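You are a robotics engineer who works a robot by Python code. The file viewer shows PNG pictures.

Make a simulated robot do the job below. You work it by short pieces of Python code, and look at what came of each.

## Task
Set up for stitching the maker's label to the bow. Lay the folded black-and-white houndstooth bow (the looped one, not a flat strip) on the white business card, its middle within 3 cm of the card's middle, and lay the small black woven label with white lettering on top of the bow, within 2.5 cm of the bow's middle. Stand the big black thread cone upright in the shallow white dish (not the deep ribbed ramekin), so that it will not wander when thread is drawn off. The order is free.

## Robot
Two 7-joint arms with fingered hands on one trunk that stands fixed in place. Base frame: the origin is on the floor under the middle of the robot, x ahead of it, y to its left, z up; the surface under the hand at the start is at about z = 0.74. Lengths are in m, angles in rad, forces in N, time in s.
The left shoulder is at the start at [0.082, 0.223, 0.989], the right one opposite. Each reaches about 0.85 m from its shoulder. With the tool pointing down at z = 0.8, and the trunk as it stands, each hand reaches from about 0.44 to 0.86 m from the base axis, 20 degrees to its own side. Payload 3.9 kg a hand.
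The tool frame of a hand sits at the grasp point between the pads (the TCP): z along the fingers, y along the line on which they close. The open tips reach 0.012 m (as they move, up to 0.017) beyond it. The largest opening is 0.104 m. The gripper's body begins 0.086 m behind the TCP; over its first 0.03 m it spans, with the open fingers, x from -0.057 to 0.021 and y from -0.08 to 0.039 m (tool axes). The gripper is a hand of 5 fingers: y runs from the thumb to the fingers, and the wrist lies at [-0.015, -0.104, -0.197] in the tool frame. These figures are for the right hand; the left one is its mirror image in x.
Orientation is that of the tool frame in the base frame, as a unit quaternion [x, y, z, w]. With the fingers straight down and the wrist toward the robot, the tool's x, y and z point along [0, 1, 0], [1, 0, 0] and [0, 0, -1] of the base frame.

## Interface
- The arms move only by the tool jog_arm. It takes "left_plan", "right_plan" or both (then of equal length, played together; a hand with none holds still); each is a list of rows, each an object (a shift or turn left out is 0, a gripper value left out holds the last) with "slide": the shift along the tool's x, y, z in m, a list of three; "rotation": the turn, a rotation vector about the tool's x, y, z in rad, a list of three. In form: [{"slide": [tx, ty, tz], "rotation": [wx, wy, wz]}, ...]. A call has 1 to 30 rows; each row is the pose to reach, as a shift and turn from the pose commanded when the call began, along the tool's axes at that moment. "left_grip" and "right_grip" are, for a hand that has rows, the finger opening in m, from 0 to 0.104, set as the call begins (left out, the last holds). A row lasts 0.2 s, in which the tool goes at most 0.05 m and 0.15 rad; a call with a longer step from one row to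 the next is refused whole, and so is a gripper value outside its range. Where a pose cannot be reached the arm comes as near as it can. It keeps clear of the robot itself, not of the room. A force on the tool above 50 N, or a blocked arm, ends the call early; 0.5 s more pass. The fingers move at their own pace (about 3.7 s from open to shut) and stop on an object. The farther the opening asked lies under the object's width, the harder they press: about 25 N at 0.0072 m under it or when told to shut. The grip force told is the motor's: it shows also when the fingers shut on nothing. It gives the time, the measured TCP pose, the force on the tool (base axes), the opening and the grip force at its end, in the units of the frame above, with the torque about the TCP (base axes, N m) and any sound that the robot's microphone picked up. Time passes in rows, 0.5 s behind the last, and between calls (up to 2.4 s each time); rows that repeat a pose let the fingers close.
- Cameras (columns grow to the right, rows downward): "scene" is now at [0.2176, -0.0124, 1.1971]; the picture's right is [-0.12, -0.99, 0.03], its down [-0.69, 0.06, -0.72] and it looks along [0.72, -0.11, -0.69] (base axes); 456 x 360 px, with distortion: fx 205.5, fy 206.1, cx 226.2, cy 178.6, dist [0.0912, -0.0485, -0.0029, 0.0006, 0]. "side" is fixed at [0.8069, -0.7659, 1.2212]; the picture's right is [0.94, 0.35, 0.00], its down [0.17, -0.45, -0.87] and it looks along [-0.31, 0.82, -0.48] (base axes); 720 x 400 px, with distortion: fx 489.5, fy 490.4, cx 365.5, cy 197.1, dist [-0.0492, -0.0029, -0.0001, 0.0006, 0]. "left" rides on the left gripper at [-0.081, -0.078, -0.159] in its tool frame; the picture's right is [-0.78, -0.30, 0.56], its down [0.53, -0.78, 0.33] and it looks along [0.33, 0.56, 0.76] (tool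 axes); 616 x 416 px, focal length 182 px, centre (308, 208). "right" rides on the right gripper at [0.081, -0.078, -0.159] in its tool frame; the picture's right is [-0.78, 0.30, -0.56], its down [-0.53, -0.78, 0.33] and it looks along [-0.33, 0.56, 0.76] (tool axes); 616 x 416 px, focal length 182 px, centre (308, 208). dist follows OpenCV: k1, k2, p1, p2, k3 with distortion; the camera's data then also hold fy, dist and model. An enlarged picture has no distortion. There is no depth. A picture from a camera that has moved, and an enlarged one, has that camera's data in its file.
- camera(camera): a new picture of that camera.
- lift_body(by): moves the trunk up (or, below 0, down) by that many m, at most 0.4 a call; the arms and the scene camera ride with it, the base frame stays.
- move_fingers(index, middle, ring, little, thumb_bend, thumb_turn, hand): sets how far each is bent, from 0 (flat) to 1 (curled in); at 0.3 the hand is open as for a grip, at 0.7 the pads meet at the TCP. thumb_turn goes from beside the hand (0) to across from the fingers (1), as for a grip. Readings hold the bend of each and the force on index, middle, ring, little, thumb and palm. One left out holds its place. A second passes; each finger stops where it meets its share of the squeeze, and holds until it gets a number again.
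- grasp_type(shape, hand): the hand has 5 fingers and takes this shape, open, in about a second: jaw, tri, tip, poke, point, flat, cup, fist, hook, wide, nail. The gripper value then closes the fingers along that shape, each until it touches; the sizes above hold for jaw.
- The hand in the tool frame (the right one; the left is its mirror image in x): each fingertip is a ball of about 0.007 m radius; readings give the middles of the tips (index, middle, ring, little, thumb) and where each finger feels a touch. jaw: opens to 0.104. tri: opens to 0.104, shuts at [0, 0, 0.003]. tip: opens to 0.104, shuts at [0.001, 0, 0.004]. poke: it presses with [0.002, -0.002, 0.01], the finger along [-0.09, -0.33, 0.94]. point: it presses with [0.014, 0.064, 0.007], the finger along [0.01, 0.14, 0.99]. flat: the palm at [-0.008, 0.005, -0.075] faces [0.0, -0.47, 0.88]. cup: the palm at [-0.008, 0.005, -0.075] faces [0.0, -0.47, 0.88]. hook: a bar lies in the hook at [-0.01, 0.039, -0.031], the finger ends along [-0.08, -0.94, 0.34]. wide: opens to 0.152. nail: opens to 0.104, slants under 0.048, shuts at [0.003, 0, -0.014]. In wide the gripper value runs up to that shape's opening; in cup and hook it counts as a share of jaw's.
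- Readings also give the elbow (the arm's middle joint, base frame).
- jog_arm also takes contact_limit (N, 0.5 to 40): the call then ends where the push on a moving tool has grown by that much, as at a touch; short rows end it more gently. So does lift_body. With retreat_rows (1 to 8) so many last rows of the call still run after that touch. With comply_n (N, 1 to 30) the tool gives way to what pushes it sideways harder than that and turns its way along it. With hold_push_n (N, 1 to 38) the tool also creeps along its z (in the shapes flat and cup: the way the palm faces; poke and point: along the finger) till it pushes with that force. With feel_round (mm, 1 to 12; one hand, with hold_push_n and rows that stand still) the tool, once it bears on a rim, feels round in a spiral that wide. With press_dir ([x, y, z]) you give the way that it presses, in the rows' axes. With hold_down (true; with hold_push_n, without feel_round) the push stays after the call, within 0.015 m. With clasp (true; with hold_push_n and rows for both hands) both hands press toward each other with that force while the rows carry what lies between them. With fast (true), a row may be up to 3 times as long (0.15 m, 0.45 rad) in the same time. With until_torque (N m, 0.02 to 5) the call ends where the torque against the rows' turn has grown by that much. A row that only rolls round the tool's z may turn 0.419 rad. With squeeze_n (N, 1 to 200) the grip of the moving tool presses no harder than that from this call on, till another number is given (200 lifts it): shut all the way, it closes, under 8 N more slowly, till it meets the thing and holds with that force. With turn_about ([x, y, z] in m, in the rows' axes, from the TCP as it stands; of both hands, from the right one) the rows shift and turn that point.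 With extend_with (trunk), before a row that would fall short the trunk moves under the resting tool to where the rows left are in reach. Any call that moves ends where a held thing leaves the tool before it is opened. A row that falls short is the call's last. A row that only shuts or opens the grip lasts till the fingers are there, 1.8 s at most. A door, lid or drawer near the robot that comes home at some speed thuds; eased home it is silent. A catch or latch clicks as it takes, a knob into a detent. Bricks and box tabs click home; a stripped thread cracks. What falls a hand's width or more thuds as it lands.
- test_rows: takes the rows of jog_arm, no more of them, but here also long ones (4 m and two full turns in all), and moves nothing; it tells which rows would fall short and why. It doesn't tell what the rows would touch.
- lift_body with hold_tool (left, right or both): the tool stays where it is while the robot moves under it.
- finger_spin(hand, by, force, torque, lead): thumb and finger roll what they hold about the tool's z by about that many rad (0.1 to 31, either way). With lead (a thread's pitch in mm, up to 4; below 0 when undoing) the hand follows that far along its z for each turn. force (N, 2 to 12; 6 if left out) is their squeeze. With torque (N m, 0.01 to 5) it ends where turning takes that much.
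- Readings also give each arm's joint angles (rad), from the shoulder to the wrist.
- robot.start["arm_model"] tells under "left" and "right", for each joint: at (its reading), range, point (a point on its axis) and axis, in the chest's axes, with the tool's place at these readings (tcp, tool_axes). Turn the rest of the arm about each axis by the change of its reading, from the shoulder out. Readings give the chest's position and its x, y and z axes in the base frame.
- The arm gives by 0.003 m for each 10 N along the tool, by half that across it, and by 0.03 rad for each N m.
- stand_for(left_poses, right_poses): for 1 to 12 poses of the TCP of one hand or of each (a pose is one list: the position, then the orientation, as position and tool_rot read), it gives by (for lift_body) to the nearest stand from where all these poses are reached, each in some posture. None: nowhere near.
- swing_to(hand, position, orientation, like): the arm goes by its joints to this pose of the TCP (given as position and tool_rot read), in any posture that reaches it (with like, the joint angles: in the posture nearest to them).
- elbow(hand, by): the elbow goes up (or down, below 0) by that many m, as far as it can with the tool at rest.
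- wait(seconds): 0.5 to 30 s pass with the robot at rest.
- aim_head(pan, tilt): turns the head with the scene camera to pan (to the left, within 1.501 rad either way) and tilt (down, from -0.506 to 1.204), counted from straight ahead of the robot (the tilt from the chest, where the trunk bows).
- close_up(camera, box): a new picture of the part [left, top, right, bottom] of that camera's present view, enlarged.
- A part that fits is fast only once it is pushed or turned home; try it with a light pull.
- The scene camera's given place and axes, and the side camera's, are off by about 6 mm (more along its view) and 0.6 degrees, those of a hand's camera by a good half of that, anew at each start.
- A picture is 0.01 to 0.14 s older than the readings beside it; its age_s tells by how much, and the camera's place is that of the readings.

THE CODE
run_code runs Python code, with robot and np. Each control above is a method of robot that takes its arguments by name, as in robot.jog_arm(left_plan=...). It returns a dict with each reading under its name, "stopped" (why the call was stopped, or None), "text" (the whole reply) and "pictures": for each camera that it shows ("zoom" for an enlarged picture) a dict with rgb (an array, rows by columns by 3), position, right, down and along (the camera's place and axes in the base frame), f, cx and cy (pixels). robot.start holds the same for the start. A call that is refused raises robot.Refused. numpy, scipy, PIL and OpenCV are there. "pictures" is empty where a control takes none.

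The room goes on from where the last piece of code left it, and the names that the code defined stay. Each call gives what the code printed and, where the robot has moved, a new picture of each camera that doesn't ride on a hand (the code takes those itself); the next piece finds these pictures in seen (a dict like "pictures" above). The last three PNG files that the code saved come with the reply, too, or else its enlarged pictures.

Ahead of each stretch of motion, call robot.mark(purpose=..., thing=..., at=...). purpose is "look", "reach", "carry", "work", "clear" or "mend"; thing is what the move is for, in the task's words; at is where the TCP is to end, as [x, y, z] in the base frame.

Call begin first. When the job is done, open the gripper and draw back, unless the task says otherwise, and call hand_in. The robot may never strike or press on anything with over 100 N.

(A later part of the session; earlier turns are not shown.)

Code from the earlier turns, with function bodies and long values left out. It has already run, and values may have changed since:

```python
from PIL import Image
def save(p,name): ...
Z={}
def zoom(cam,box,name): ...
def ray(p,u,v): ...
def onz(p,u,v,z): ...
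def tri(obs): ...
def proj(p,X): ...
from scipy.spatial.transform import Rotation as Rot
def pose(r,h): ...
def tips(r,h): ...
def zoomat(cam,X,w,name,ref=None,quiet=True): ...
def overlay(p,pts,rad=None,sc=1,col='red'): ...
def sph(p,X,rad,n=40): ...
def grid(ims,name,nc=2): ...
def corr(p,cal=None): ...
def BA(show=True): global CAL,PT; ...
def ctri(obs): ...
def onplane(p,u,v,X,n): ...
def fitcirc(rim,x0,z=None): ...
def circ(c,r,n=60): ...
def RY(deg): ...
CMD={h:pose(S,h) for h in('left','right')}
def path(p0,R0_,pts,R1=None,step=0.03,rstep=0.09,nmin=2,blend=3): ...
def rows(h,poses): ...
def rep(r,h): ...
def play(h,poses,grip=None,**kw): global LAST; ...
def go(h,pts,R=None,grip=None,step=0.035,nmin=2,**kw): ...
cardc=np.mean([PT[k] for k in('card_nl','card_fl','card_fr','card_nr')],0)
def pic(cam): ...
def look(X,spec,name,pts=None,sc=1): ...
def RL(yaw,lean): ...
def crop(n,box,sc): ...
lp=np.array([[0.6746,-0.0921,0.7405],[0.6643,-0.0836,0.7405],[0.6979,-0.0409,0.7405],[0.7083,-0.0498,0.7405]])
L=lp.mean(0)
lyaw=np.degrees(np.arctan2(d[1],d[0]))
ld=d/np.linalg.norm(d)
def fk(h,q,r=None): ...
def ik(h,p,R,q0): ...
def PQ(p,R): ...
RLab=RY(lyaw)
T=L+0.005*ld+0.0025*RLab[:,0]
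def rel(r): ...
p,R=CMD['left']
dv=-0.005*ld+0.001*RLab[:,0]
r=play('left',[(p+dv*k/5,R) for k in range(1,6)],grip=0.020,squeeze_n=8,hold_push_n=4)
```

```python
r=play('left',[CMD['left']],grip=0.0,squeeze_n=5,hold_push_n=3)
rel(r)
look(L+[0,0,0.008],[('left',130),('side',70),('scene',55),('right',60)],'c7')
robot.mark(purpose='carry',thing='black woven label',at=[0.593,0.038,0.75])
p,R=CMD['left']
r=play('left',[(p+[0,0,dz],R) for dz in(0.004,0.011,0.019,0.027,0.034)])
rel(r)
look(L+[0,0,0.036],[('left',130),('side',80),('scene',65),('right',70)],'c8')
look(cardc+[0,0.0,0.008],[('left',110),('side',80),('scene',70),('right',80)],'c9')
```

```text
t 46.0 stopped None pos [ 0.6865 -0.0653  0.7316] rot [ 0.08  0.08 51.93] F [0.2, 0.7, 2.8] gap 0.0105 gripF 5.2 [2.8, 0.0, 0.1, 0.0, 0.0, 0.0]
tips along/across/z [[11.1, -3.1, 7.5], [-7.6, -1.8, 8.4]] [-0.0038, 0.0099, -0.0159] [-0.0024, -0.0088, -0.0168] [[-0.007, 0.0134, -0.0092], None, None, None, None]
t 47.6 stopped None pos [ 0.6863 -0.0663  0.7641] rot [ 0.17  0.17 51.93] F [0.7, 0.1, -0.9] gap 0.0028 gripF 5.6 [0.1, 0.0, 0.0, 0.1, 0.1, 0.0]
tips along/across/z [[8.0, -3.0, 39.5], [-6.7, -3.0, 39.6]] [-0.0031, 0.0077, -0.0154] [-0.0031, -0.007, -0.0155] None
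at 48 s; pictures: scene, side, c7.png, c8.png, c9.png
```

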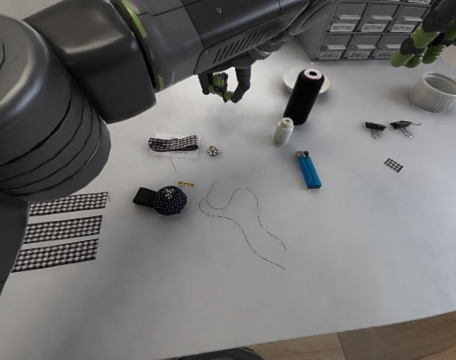

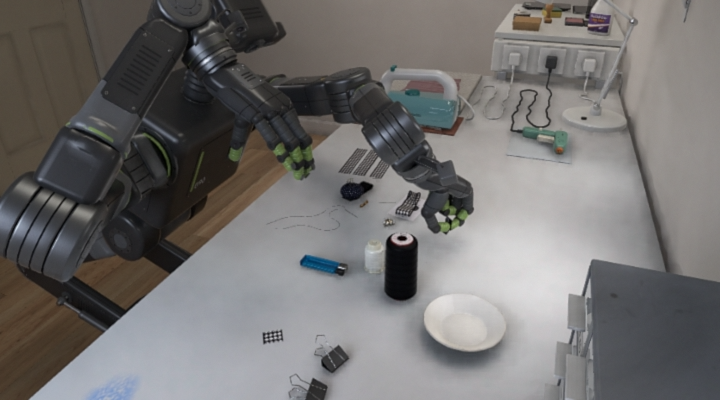

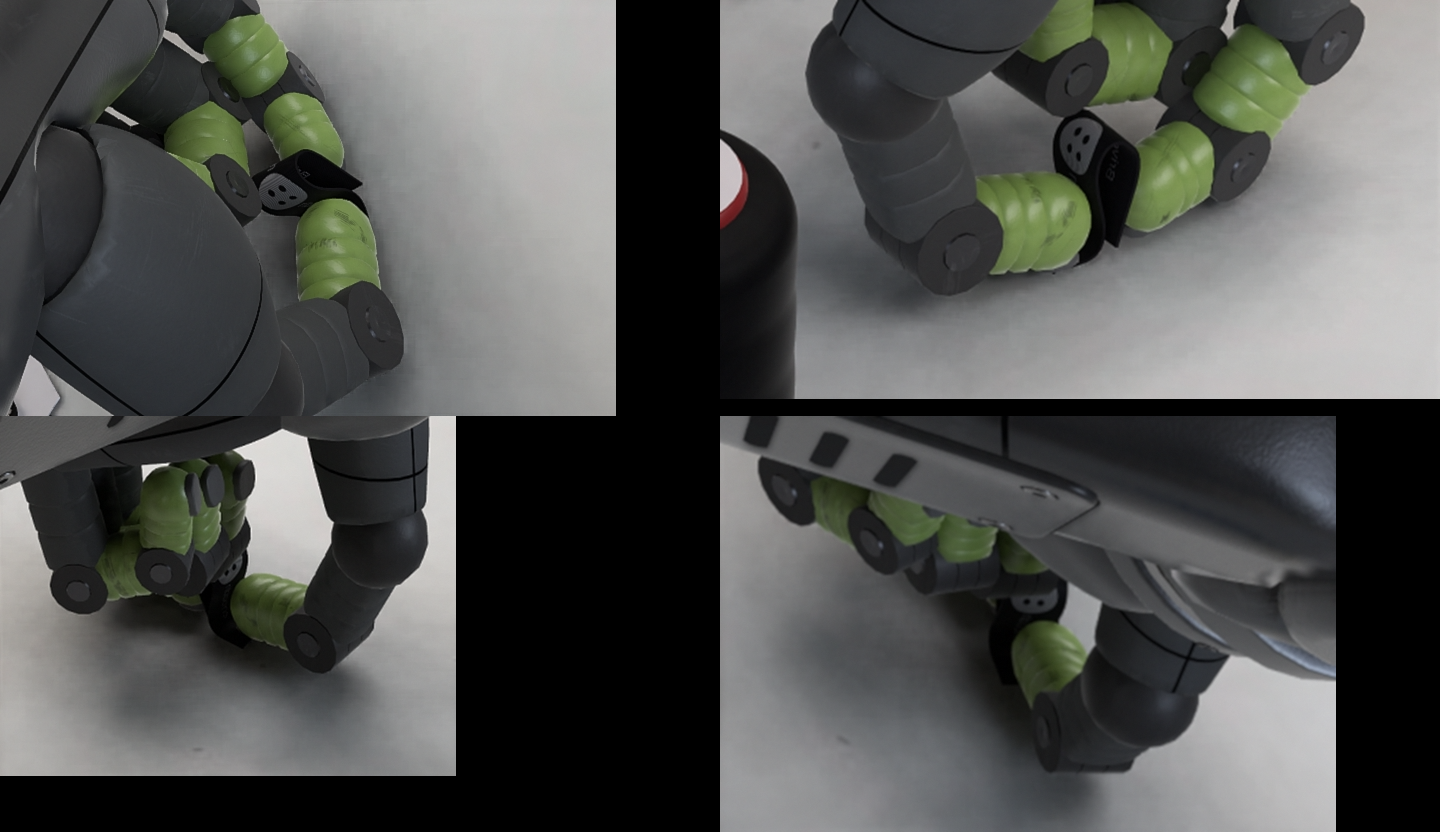

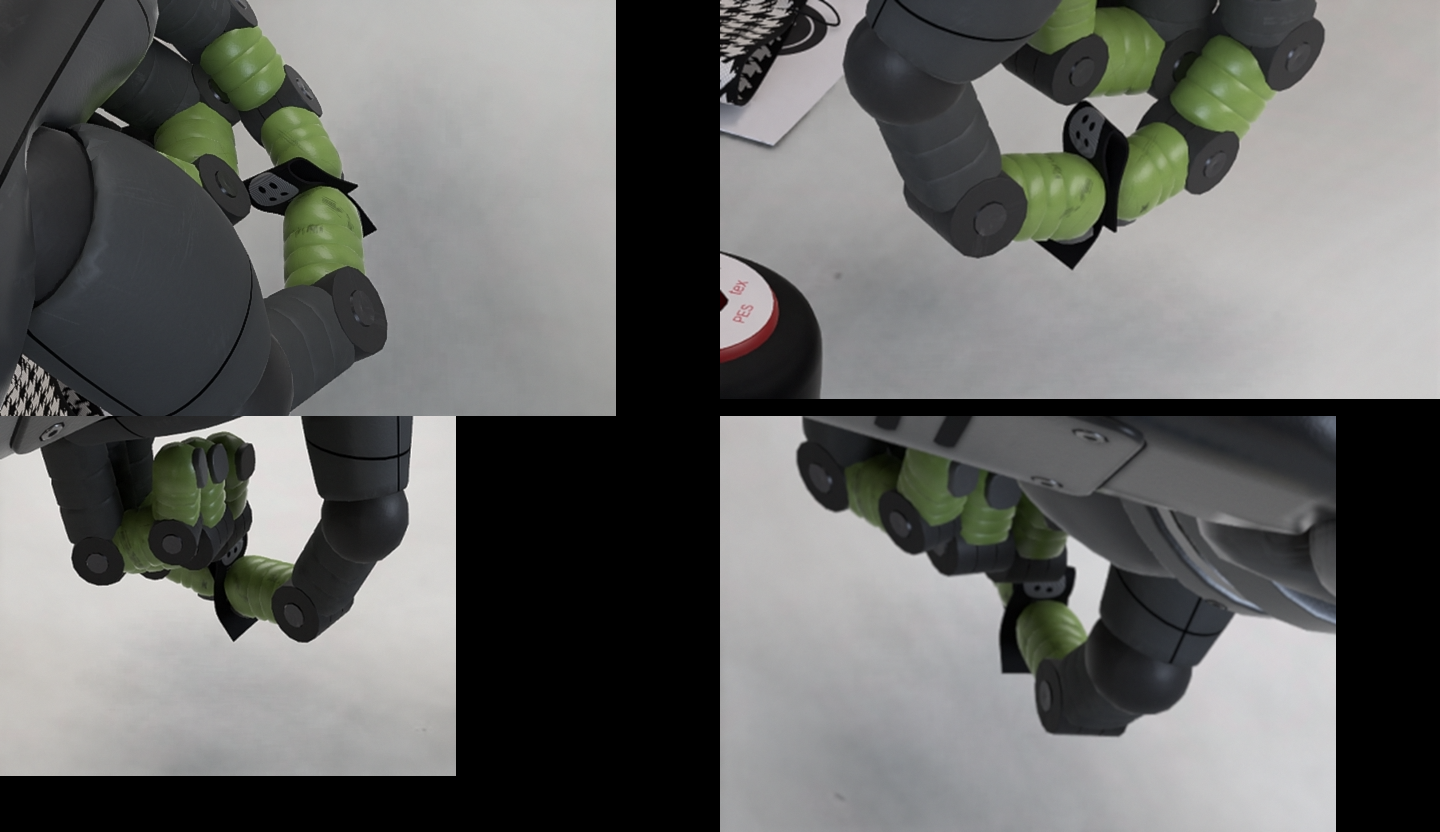

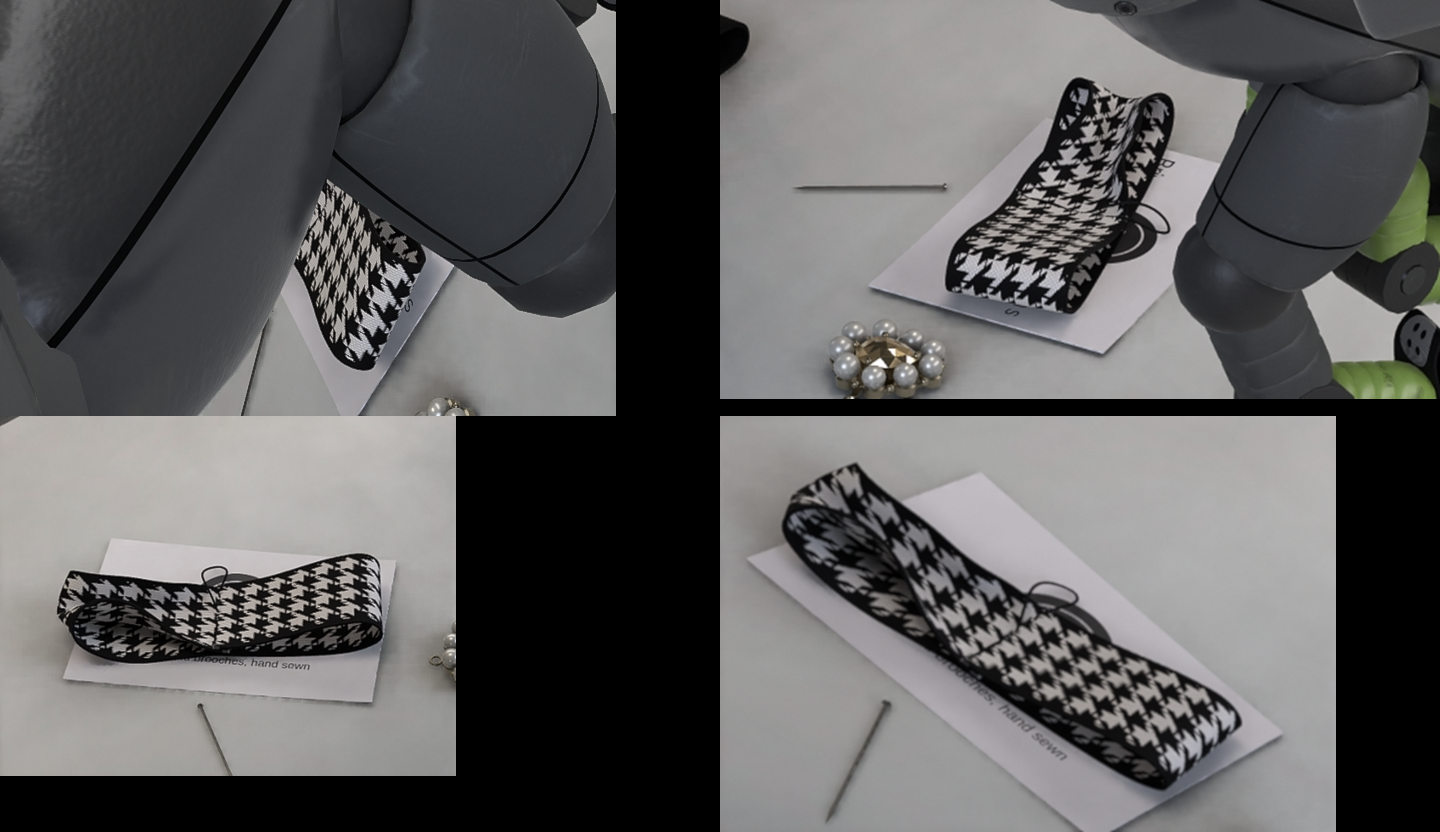

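```python
a2,e=ctri([('c9_scene',215,228),('c9_right',246,243),('b2_left',447,203)]);print(a2,e)
b2,e=ctri([('c9_scene',215,172),('c9_right',309,178),('c9_side',408,205),('b2_left',301,282)]);print(b2,e)
cc=np.array([onz(corr('c9_scene'),u,v,0.7407) for u,v in((63,264),(111,123),(397,145),(373,286))]);print(cc,cc.mean(0))
print([onz(corr('c9_side'),u,v,0.7407) for u,v in((384,353),(149,288))],[onz(corr('c9_right'),u,v,0.7407) for u,v in((27,143),(262,56),(563,318))])
print('far apex L',ctri([('c9_side',440,93),('c9_scene',72,155),('c9_right',136,47)]))
print('near apex L',ctri([('c9_side',358,79),('c9_scene',95,187),('c9_right',100,88)]))
print('far apex R',ctri([('c9_side',366,250),('c9_scene',360,138),('c9_right',492,266)]))
print('near apex R',ctri([('c9_side',243,238),('c9_scene',355,203),('c9_right',430,335)]))
print('tail',ctri([('c8_side',353,269),('c8_left',376,230)]),ctri([('c8_scene',233,226),('c8_right',282,256)]))
Pp=np.array([(a2+b2)/2+[0,s,0] for s in np.arange(-.04,.041,.01)])
grid([overlay(corr('c9_scene'),Pp,sc=2),overlay(corr('c9_side'),Pp,sc=1.5)],'c10.png')
```

```text
[0.5786 0.0394 0.7455] [0.0009 0.0013 0.0021]
[0.6031 0.0423 0.7445] [0.0033 0.0008 0.0008 0.0028]
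[[ 0.5723  0.0799  0.7407]
 [ 0.6266  0.0708  0.7407]
 [ 0.6123 -0.0131  0.7407]
 [ 0.5585 -0.004   0.7407]] [0.5924 0.0334 0.7407]
[array([ 0.6127, -0.0109,  0.7407]), array([ 0.5588, -0.0026,  0.7407])] [array([0.574 , 0.0797, 0.7407]), array([0.6283, 0.0705, 0.7407]), array([ 0.6132, -0.0129,  0.7407])]
far apex L (array([0.6005, 0.0764, 0.7548]), array([0.0003, 0.0007, 0.0006]))
near apex L (array([0.5835, 0.0688, 0.7595]), array([0.0001, 0.0011, 0.0011]))
far apex R (array([ 0.6036, -0.001 ,  0.7562]), array([0.0025, 0.0031, 0.0006]))
near apex R (array([ 0.5785, -0.0013,  0.7549]), array([0.0012, 0.0017, 0.0016]))
tail (array([ 0.6885, -0.0806,  0.77  ]), array([0.0001, 0.0001])) (array([ 0.6787, -0.0674,  0.765 ]), array([0.0005, 0.0005]))
at 48 s; pictures: none, as the robot has not moved
```

View /workdir/runs/start0/c10.png

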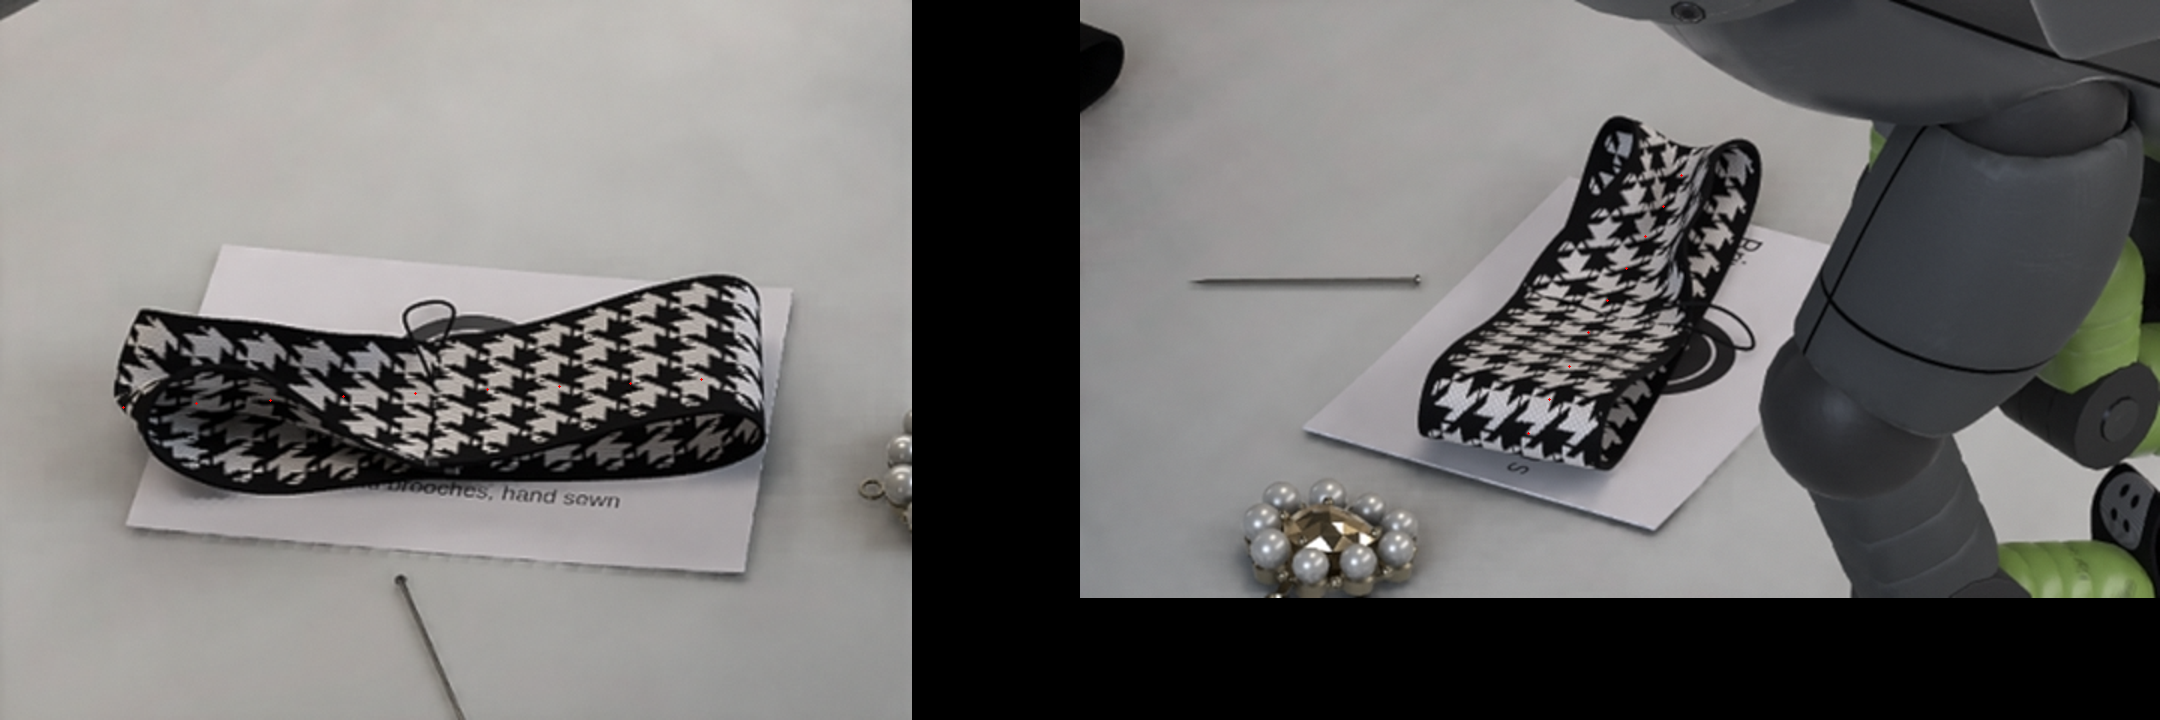

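```python
RB=RY(89);TB=np.array([0.5915,0.0435,0.7515])+0.002*RB[:,0]
CMD['left']=(pose(r,'left')[0],CMD['left'][1])
pl=path(*CMD['left'],[[TB[0],TB[1],0.785],TB],RB,step=0.02)
tr=robot.test_rows(left_plan=rows('left',pl));print(tr['text'])
if tr['text'].startswith('every'):
    robot.mark(purpose='carry',thing='black woven label',at=TB.tolist())
    r=play('left',pl);print(tips(r,'left')[[0,4]],r['left_joint angles'])
    look(np.array([0.591,0.04,0.758]),[('left',190),('side',90),('scene',80),('right',90)],'e1')
```

```text
every row is in reach
left fingertips at the last pose, as now bent (base frame): [[0.593, 0.051, 0.766], [0.581, 0.042, 0.808], [0.564, 0.04, 0.815], [0.552, 0.039, 0.82], [0.592, 0.037, 0.767]]
t 51.1 stopped None pos [0.5898 0.044  0.752 ] rot [ 0.09 -0.45 88.74] F [-0.4, 0.3, -0.1] gap 0.0028 gripF 5.1 [0.0, 0.0, 0.1, 0.1, 0.1, 0.0]
[[0.593  0.0515 0.7675]
 [0.5927 0.0368 0.7675]] [2.578, -0.019, -2.042, 1.321, 1.93, -1.885, 2.662]
at 51 s; pictures: scene, side, e1.png
```

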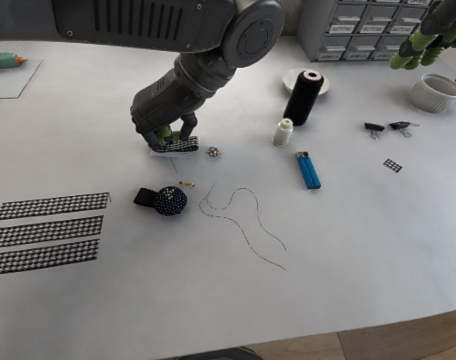

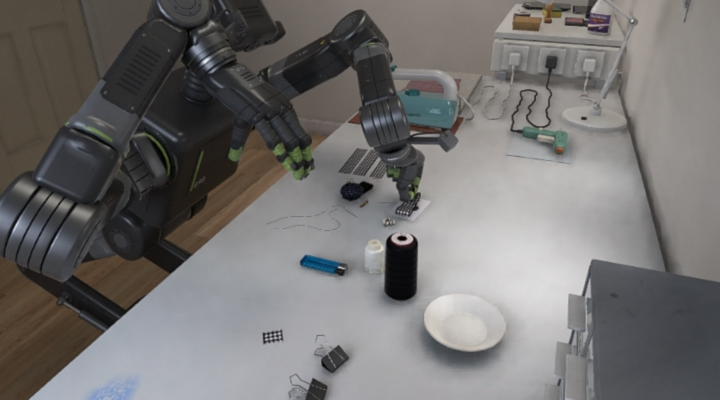

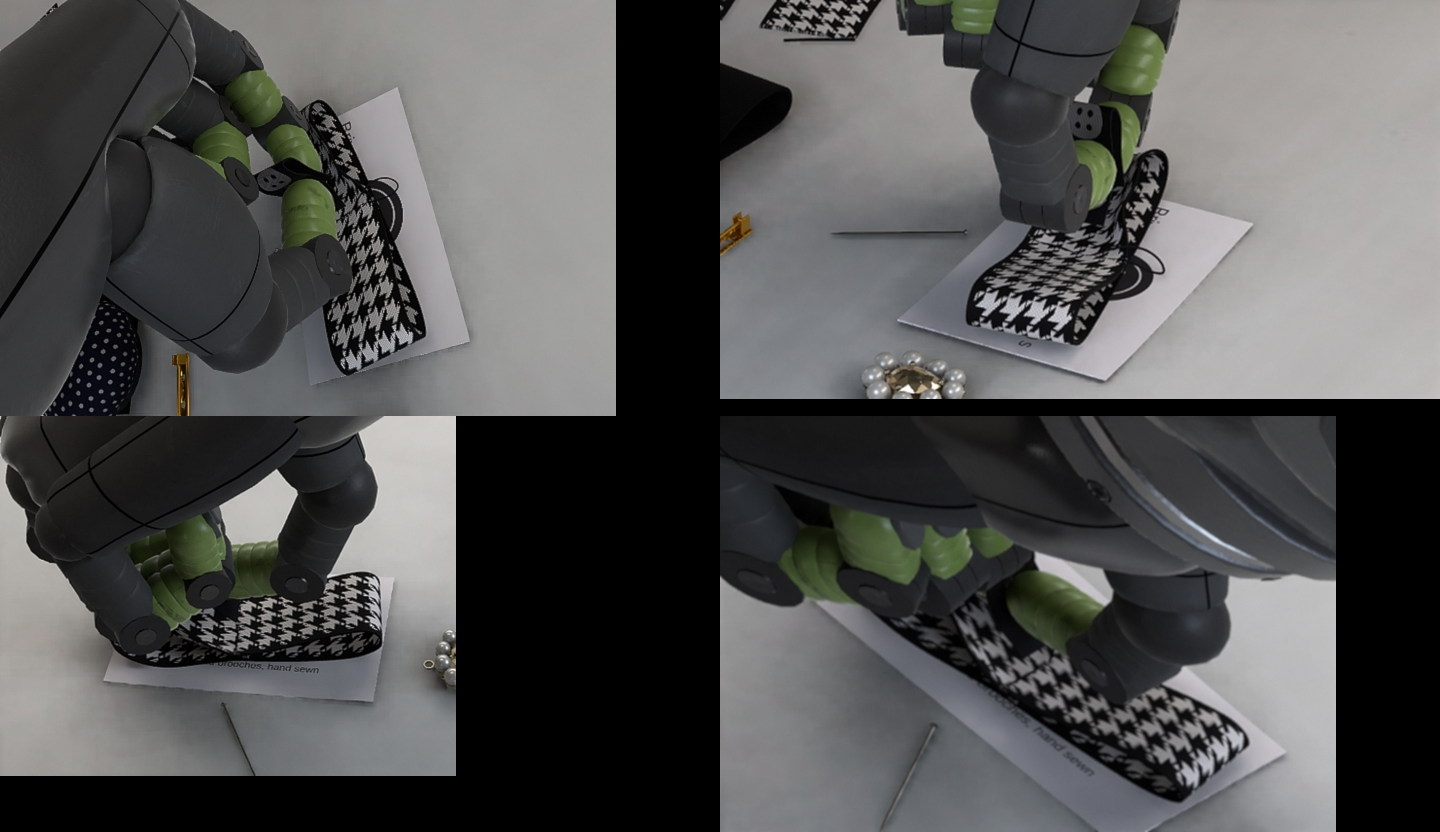

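```python
p,R=CMD['left']
robot.mark(purpose='carry',thing='black woven label',at=(p+[-0.001,0,-0.001]).tolist())
r=play('left',[(p+np.array([-0.001,0,-0.001])*k/3,R) for k in(1,2,3)],grip=0.022);print(tips(r,'left')[[0,4]])
look(np.array([0.591,0.04,0.758]),[('left',170),('side',90),('scene',80),('right',90)],'e2')
```

```text
t 52.6 stopped None pos [0.5872 0.0449 0.7488] rot [ 0.09 -0.45 88.74] F [0.0, -0.2, 0.1] gap 0.0213 gripF 0.2 [0.0, 0.0, 0.0, 0.0, 0.1, 0.0]
[[0.5901 0.0627 0.7615]
 [0.5899 0.026  0.7643]]
at 53 s; pictures: scene, side, e2.png
```

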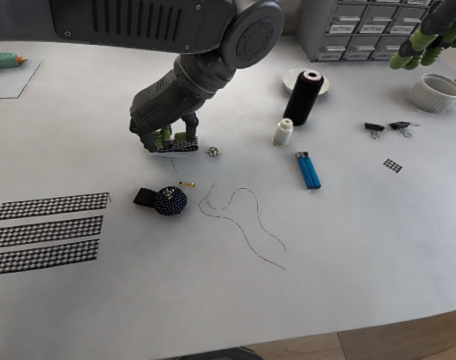

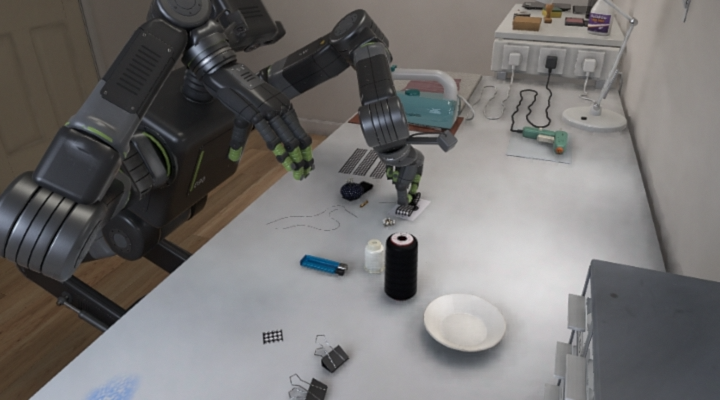

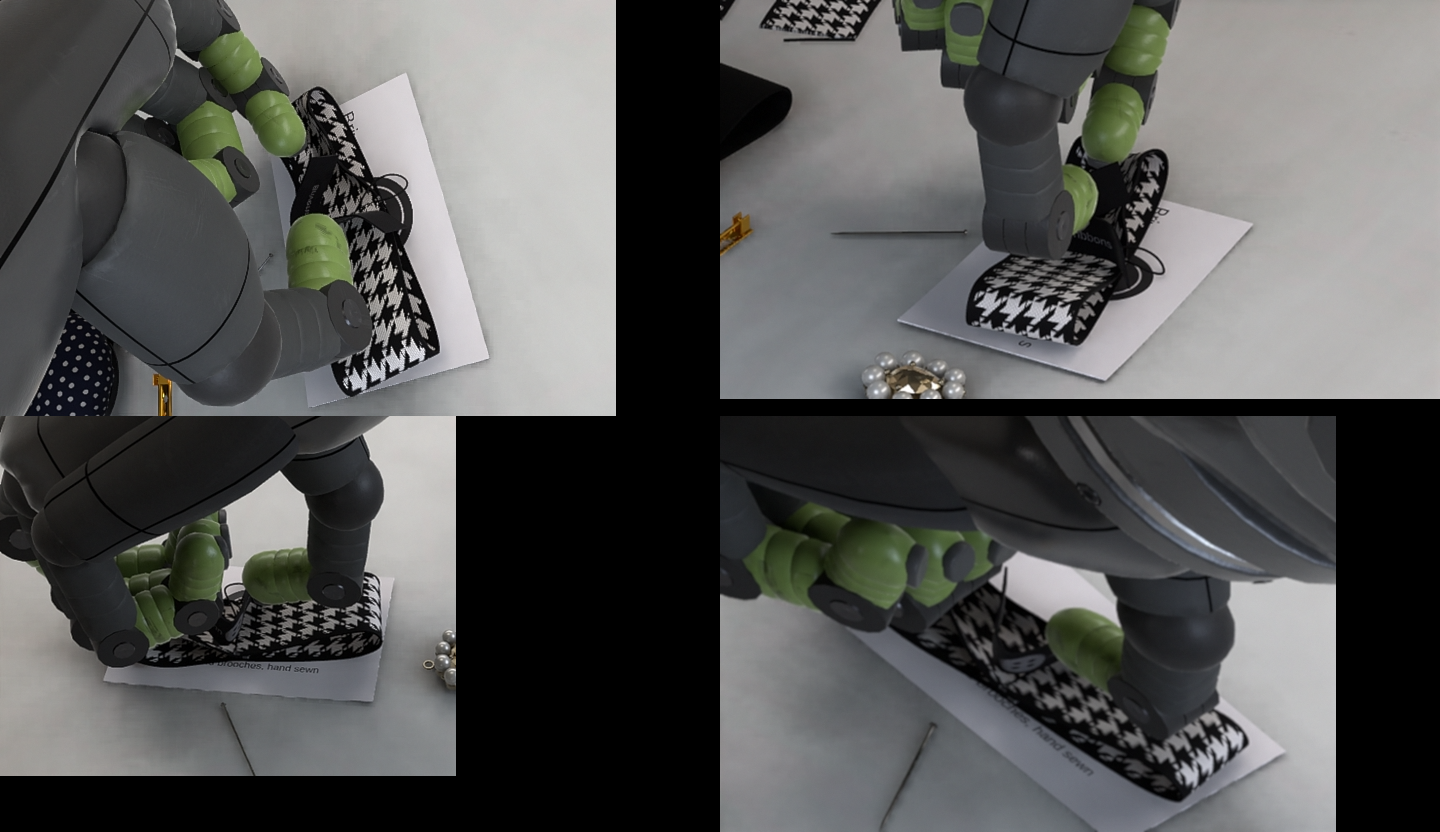

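```python
def look2(X,spec,name,pts=None,sc=1.3,g=0.65):
    ims=[]
    for cam,w in spec:
        ref=pic(cam);q=zoomat(cam,X,w,name+'_'+cam,ref=corr(ref));q=corr(q);q['rgb']=255*(np.asarray(q['rgb'])/255.)**g;ims.append(overlay(q,[] if pts is None else pts,sc=sc))
    grid(ims,name+'.png')
look2(np.array([0.592,0.042,0.752]),[('left',85),('side',50),('scene',45),('right',45)],'e3',sc=1)
```

```text
at 53 s; pictures: e3.png
```

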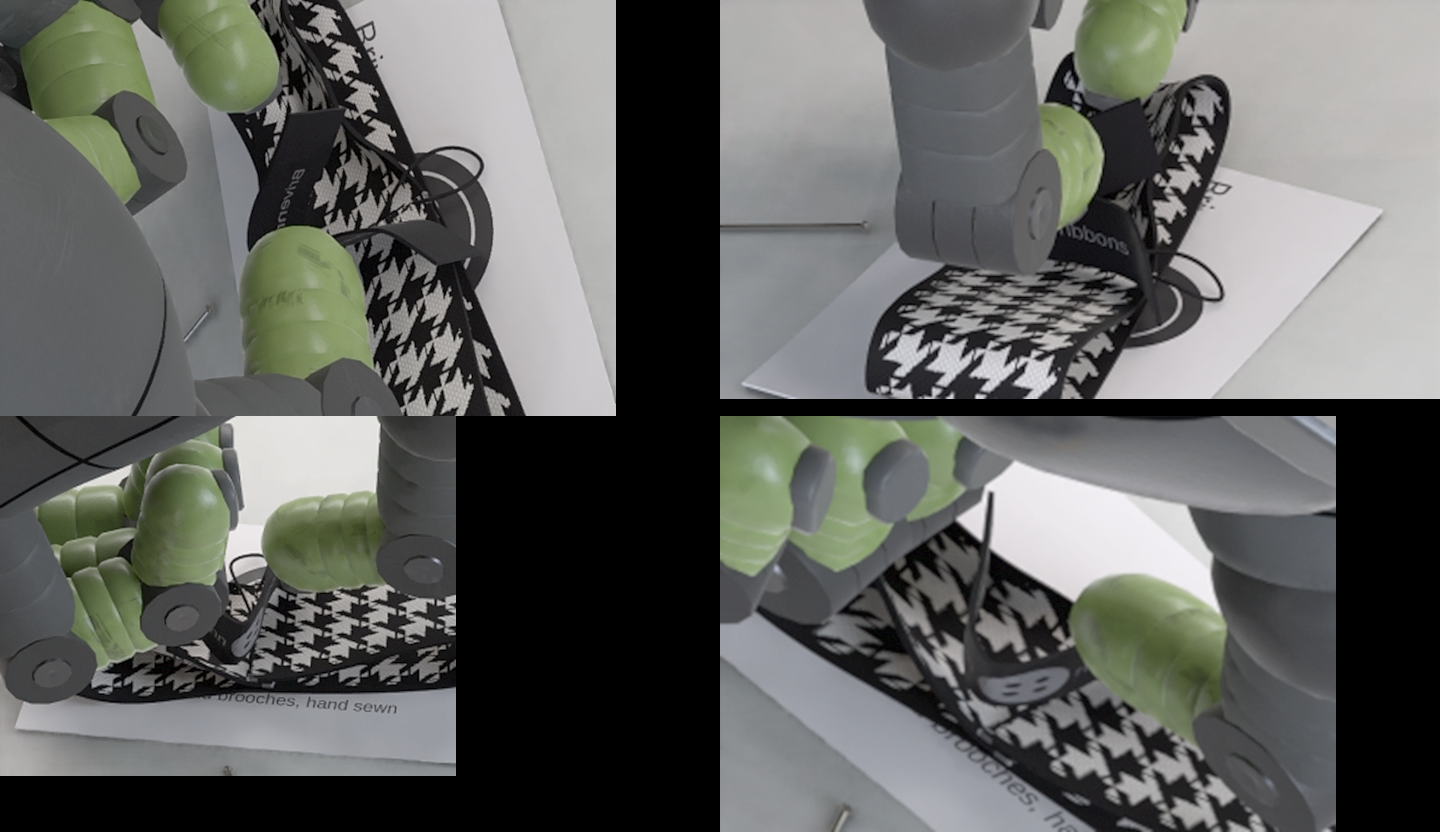

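```python
def crop(n,box,sc,g=0.5):
    im=Image.fromarray(np.asarray(Z[n]['rgb']).astype(np.uint8)).crop(box);a=np.asarray(im).astype(float)/255
    im=Image.fromarray((255*a**g).astype(np.uint8));return im.resize((im.width*sc,im.height*sc),Image.BICUBIC)
grid([crop('e3_left',(220,80,500,300),3),crop('e3_side',(280,80,530,340),3),crop('e3_scene',(160,110,340,290),4),crop('e3_right',(190,50,420,310),3)],'e4.png')
for nm,o in {'B top':[('e3_left',293,114),('e3_side',419,99),('e3_right',271,76)],'B top2':[('e3_left',343,107),('e3_side',419,99),('e3_right',271,76)],'B low':[('e3_left',343,107),('e3_side',438,172)],
'r1':[('e3_left',436,264),('e3_side',437,316)],'r2':[('e3_left',471,256),('e3_side',437,316)],'logo':[('e3_scene',248,221),('e3_right',307,268)]}.items():print(nm,ctri(o))
```

```text
B top (array([0.5986, 0.0503, 0.7631]), array([0.0017, 0.0016, 0.0004]))
B top2 (array([0.6009, 0.0509, 0.7605]), array([0.0057, 0.005 , 0.0011]))
B low (array([0.6009, 0.0542, 0.7507]), array([0.0015, 0.0015]))
r1 (array([0.606 , 0.0268, 0.7455]), array([0.0013, 0.0013]))
r2 (array([0.6087, 0.0254, 0.7455]), array([0.0012, 0.0012]))
logo (array([0.5876, 0.0394, 0.7457]), array([0.0005, 0.0005]))
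at 53 s; pictures: e4.png
```

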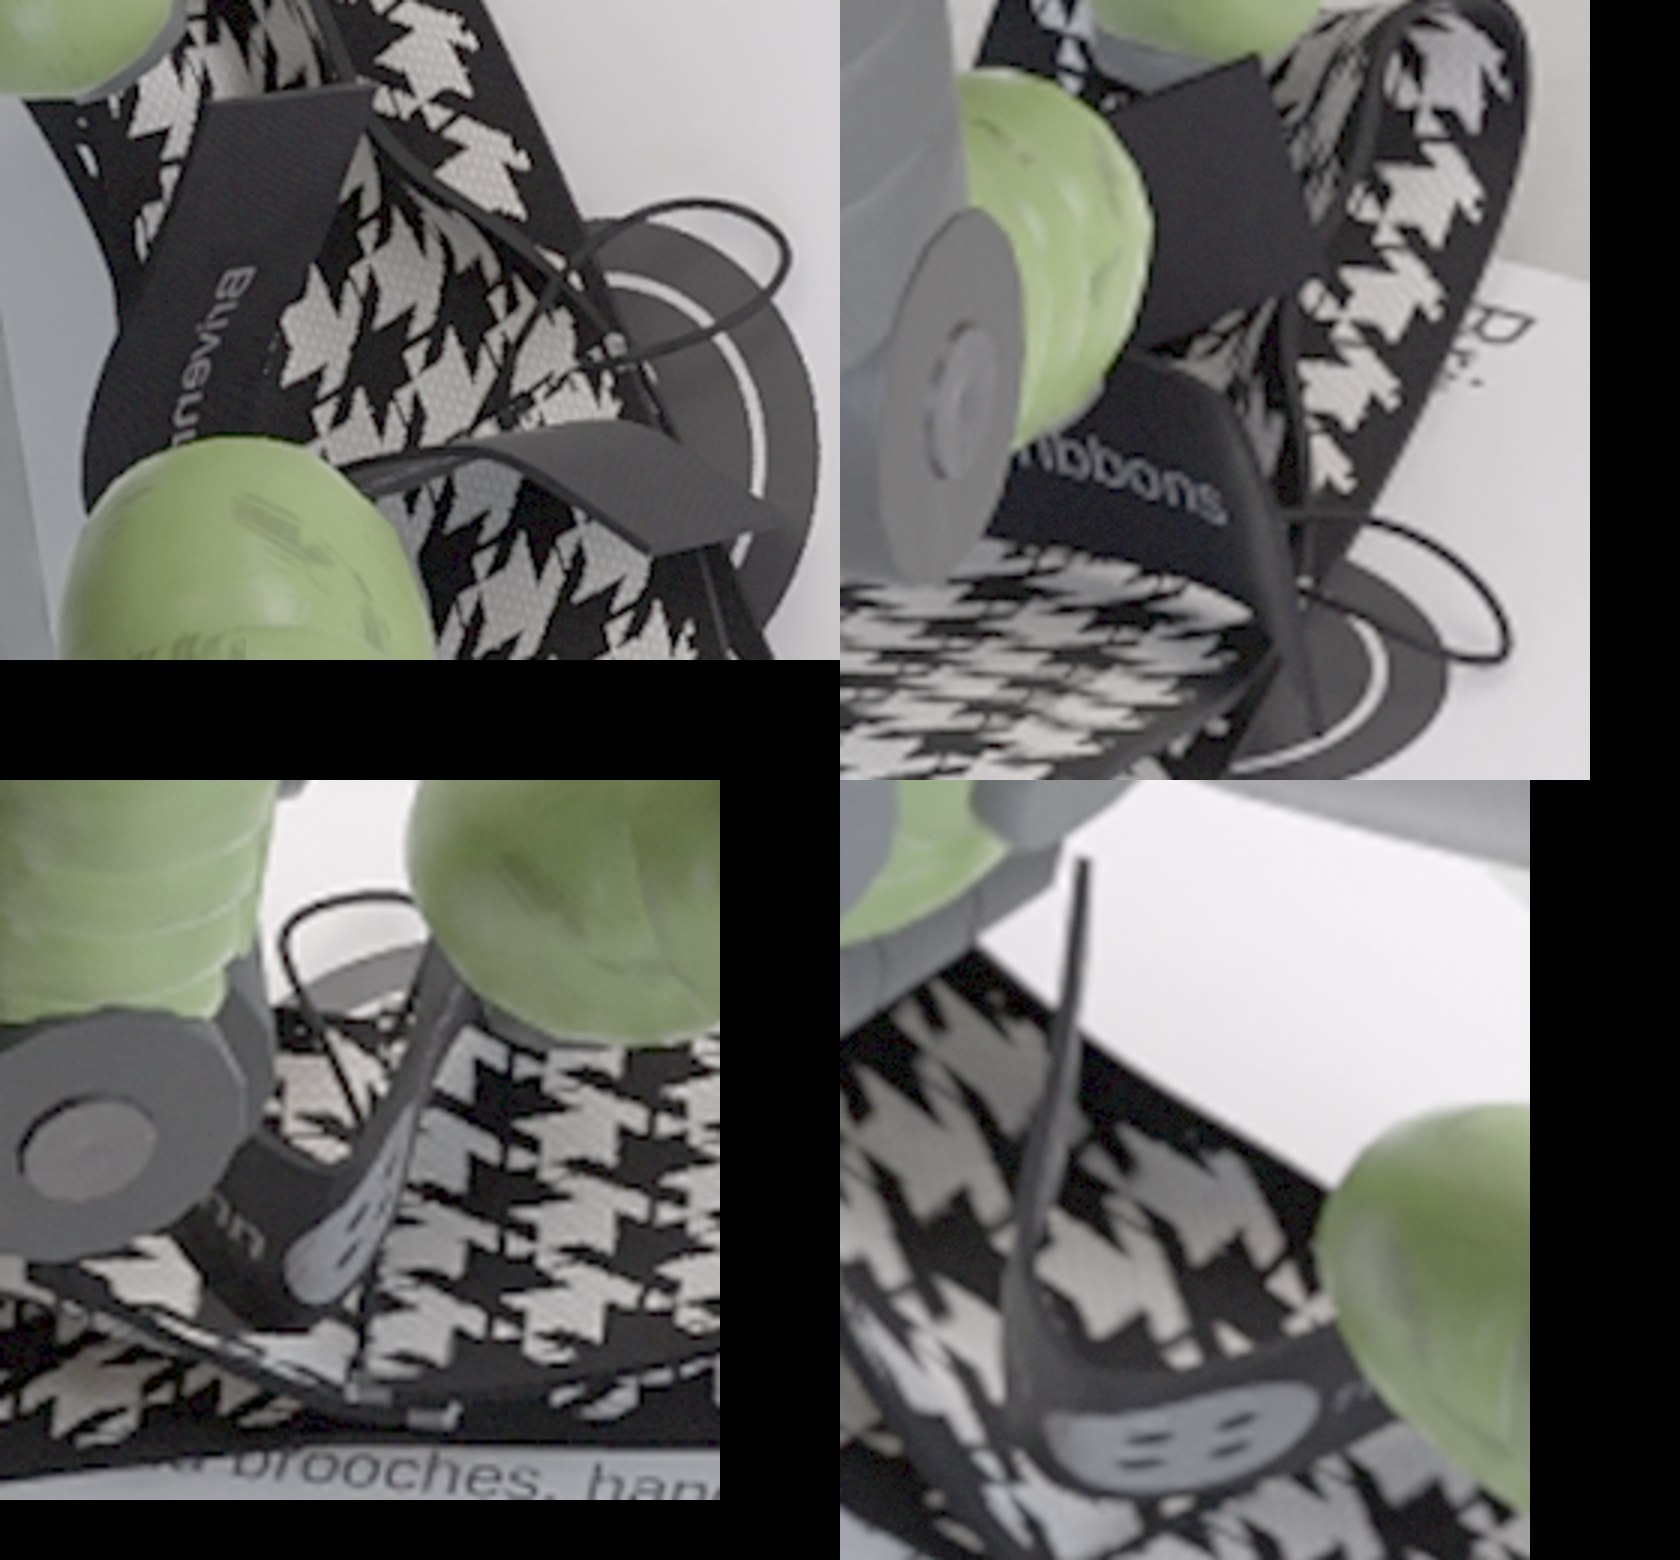

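```python
p=pose(r,'left')[0]
robot.mark(purpose='clear',thing='black woven label',at=[0.592,0.04,0.80])
pl=path(*CMD['left'],[CMD['left'][0]+[0,0,0.022]],step=0.011)
pl+=path(*pl[-1],[[0.592,0.04,0.80]],RY(0),rstep=0.145)
r=play('left',pl)
look2(np.array([0.592,0.04,0.752]),[('left',75),('side',55),('scene',50),('right',50)],'e5',sc=1.25)
```

```text
t 56.6 stopped None pos [0.5904 0.0408 0.801 ] rot [0.16 0.   0.16] F [0.7, 0.4, -0.4] gap 0.0213 gripF 0.1 [0.0, 0.0, 0.1, 0.0, 0.0, 0.0]
at 57 s; pictures: scene, side, e5.png
```

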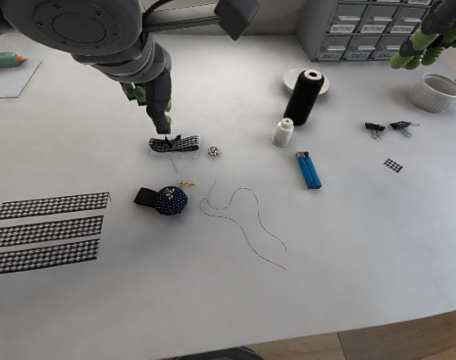

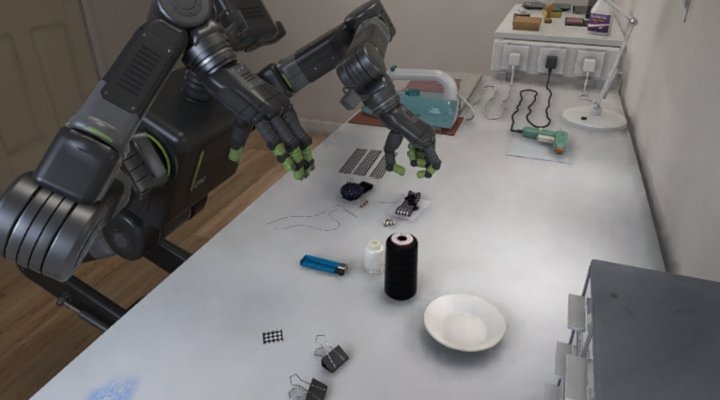

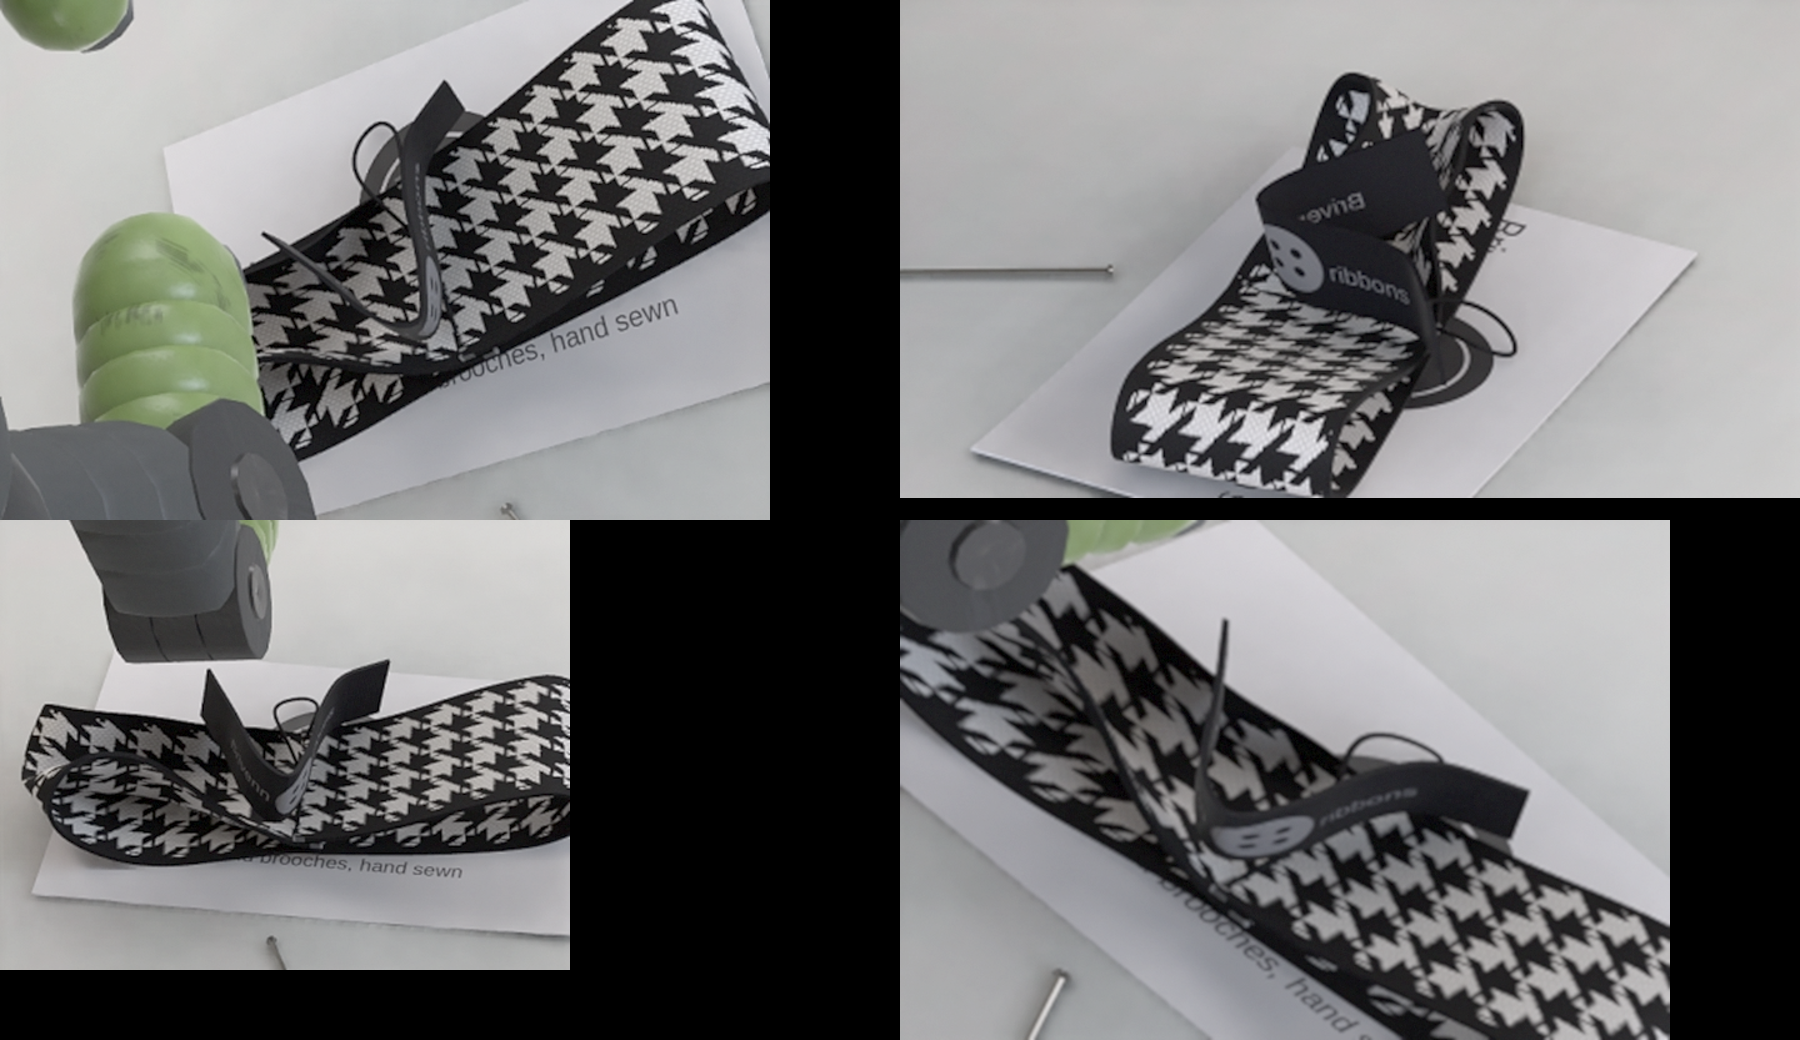

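```python
def g4(name,sc,**k):
    off={'left':(0,0),'side':(720*sc,0),'scene':(0,416*sc),'right':(720*sc,416*sc)}
    x,e=ctri([(name+'_'+c,(u-off[c][0])/sc,(v-off[c][1])/sc) for c,(u,v) in k.items()]);return x,np.round(e*1000,1)
for nm,k in {'Btop':dict(left=(262,234),side=(1420,129),scene=(209,669),right=(1226,620)),
'Blow':dict(side=(1445,209),scene=(201,722)),
'rtop':dict(left=(444,80),scene=(390,660),right=(1529,791)),
'rlow':dict(left=(466,112),scene=(381,713),right=(1511,840),side=(1446,381)),
'apextop':dict(scene=(283,774),right=(1228,808),side=(1257,198),left=(410,328)),
'apexlow':dict(scene=(268,821),right=(1208,842)),
'logo':dict(left=(432,298),side=(1292,257),scene=(297,789),right=(1263,836)),
'rkinktop':dict(side=(1405,252),scene=(333,680),right=(1430,763),left=(400,150)),
'seam near':dict(scene=(297,838),right=(1212,893),left=(460,353)),
}.items():print(nm,g4('e5',1.25,**k))
```

```text
Btop (array([0.5975, 0.0494, 0.764 ]), array([0.7, 0.4, 0.8, 0.2]))
Blow (array([0.5993, 0.0539, 0.7509]), array([0.8, 0.8]))
rtop (array([0.6077, 0.0231, 0.7542]), array([0.5, 0.3, 0.6]))
rlow (array([0.6074, 0.0258, 0.7436]), array([0.7, 1. , 0.2, 1.1]))
apextop (array([0.5808, 0.0384, 0.7573]), array([0.9, 0.7, 0.4, 0.3]))
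apexlow (array([0.5852, 0.0442, 0.7418]), array([0.5, 0.5]))
logo (array([0.5852, 0.0378, 0.7498]), array([1. , 0.9, 1.2, 0.3]))
rkinktop (array([0.601 , 0.031 , 0.7573]), array([0.7, 1. , 0.7, 0.5]))
seam near (array([0.58  , 0.0393, 0.7427]), array([0.3, 0.6, 0.5]))
at 57 s; pictures: none, as the robot has not moved
```

```python
robot.mark(purpose='mend',thing='black woven label',at=[0.595,0.038,0.759])
r=robot.grasp_type(shape='tri',hand='left');rep(r,'left');print(r['left_fingertips'])
RT=Rot.from_euler('x',14,degrees=True).as_matrix()@RY(4)
r=go('left',[[0.594,0.038,0.779]],RT,grip=0.034,nmin=7)
print(r['left_fingertips'],tips(r,'left'))
look2(np.array([0.592,0.04,0.762]),[('left',150),('side',90),('scene',80),('right',90)],'e6',sc=1,pts=tips(r,'left'))
```

```text
t 57.5 stopped None pos [0.5903 0.041  0.8008] rot [0.08 0.08 0.32] F [0.3, -0.8, -0.6] gap 0.0949 gripF 0.1 [0.0, 0.1, 0.1, 0.0, 0.1, 0.1]
[[-0.0074, 0.0572, 0.0031], [0.0094, 0.0522, 0.0032], [0.0254, -0.0064, -0.0559], [0.0359, -0.0078, -0.0619], [-0.001, -0.0577, 0.002]]
t 59.5 stopped None pos [0.5932 0.0393 0.779 ] rot [14.13 -0.65  3.98] F [0.6, 0.1, -0.2] gap 0.034 gripF 0.0 [0.1, 0.1, 0.0, 0.0, 0.0, 0.0]
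[[-0.0081, 0.0239, 0.0043], [0.008, 0.0242, 0.0036], [0.0254, -0.0064, -0.0559], [0.0366, -0.0079, -0.0617], [0.0, -0.0237, 0.0028]] [[0.6176 0.0341 0.7733]
 [0.6168 0.0495 0.7779]
 [0.5849 0.0498 0.8393]
 [0.5826 0.0591 0.8476]
 [0.5696 0.0384 0.7758]]
at 60 s; pictures: scene, side, e6.png
```

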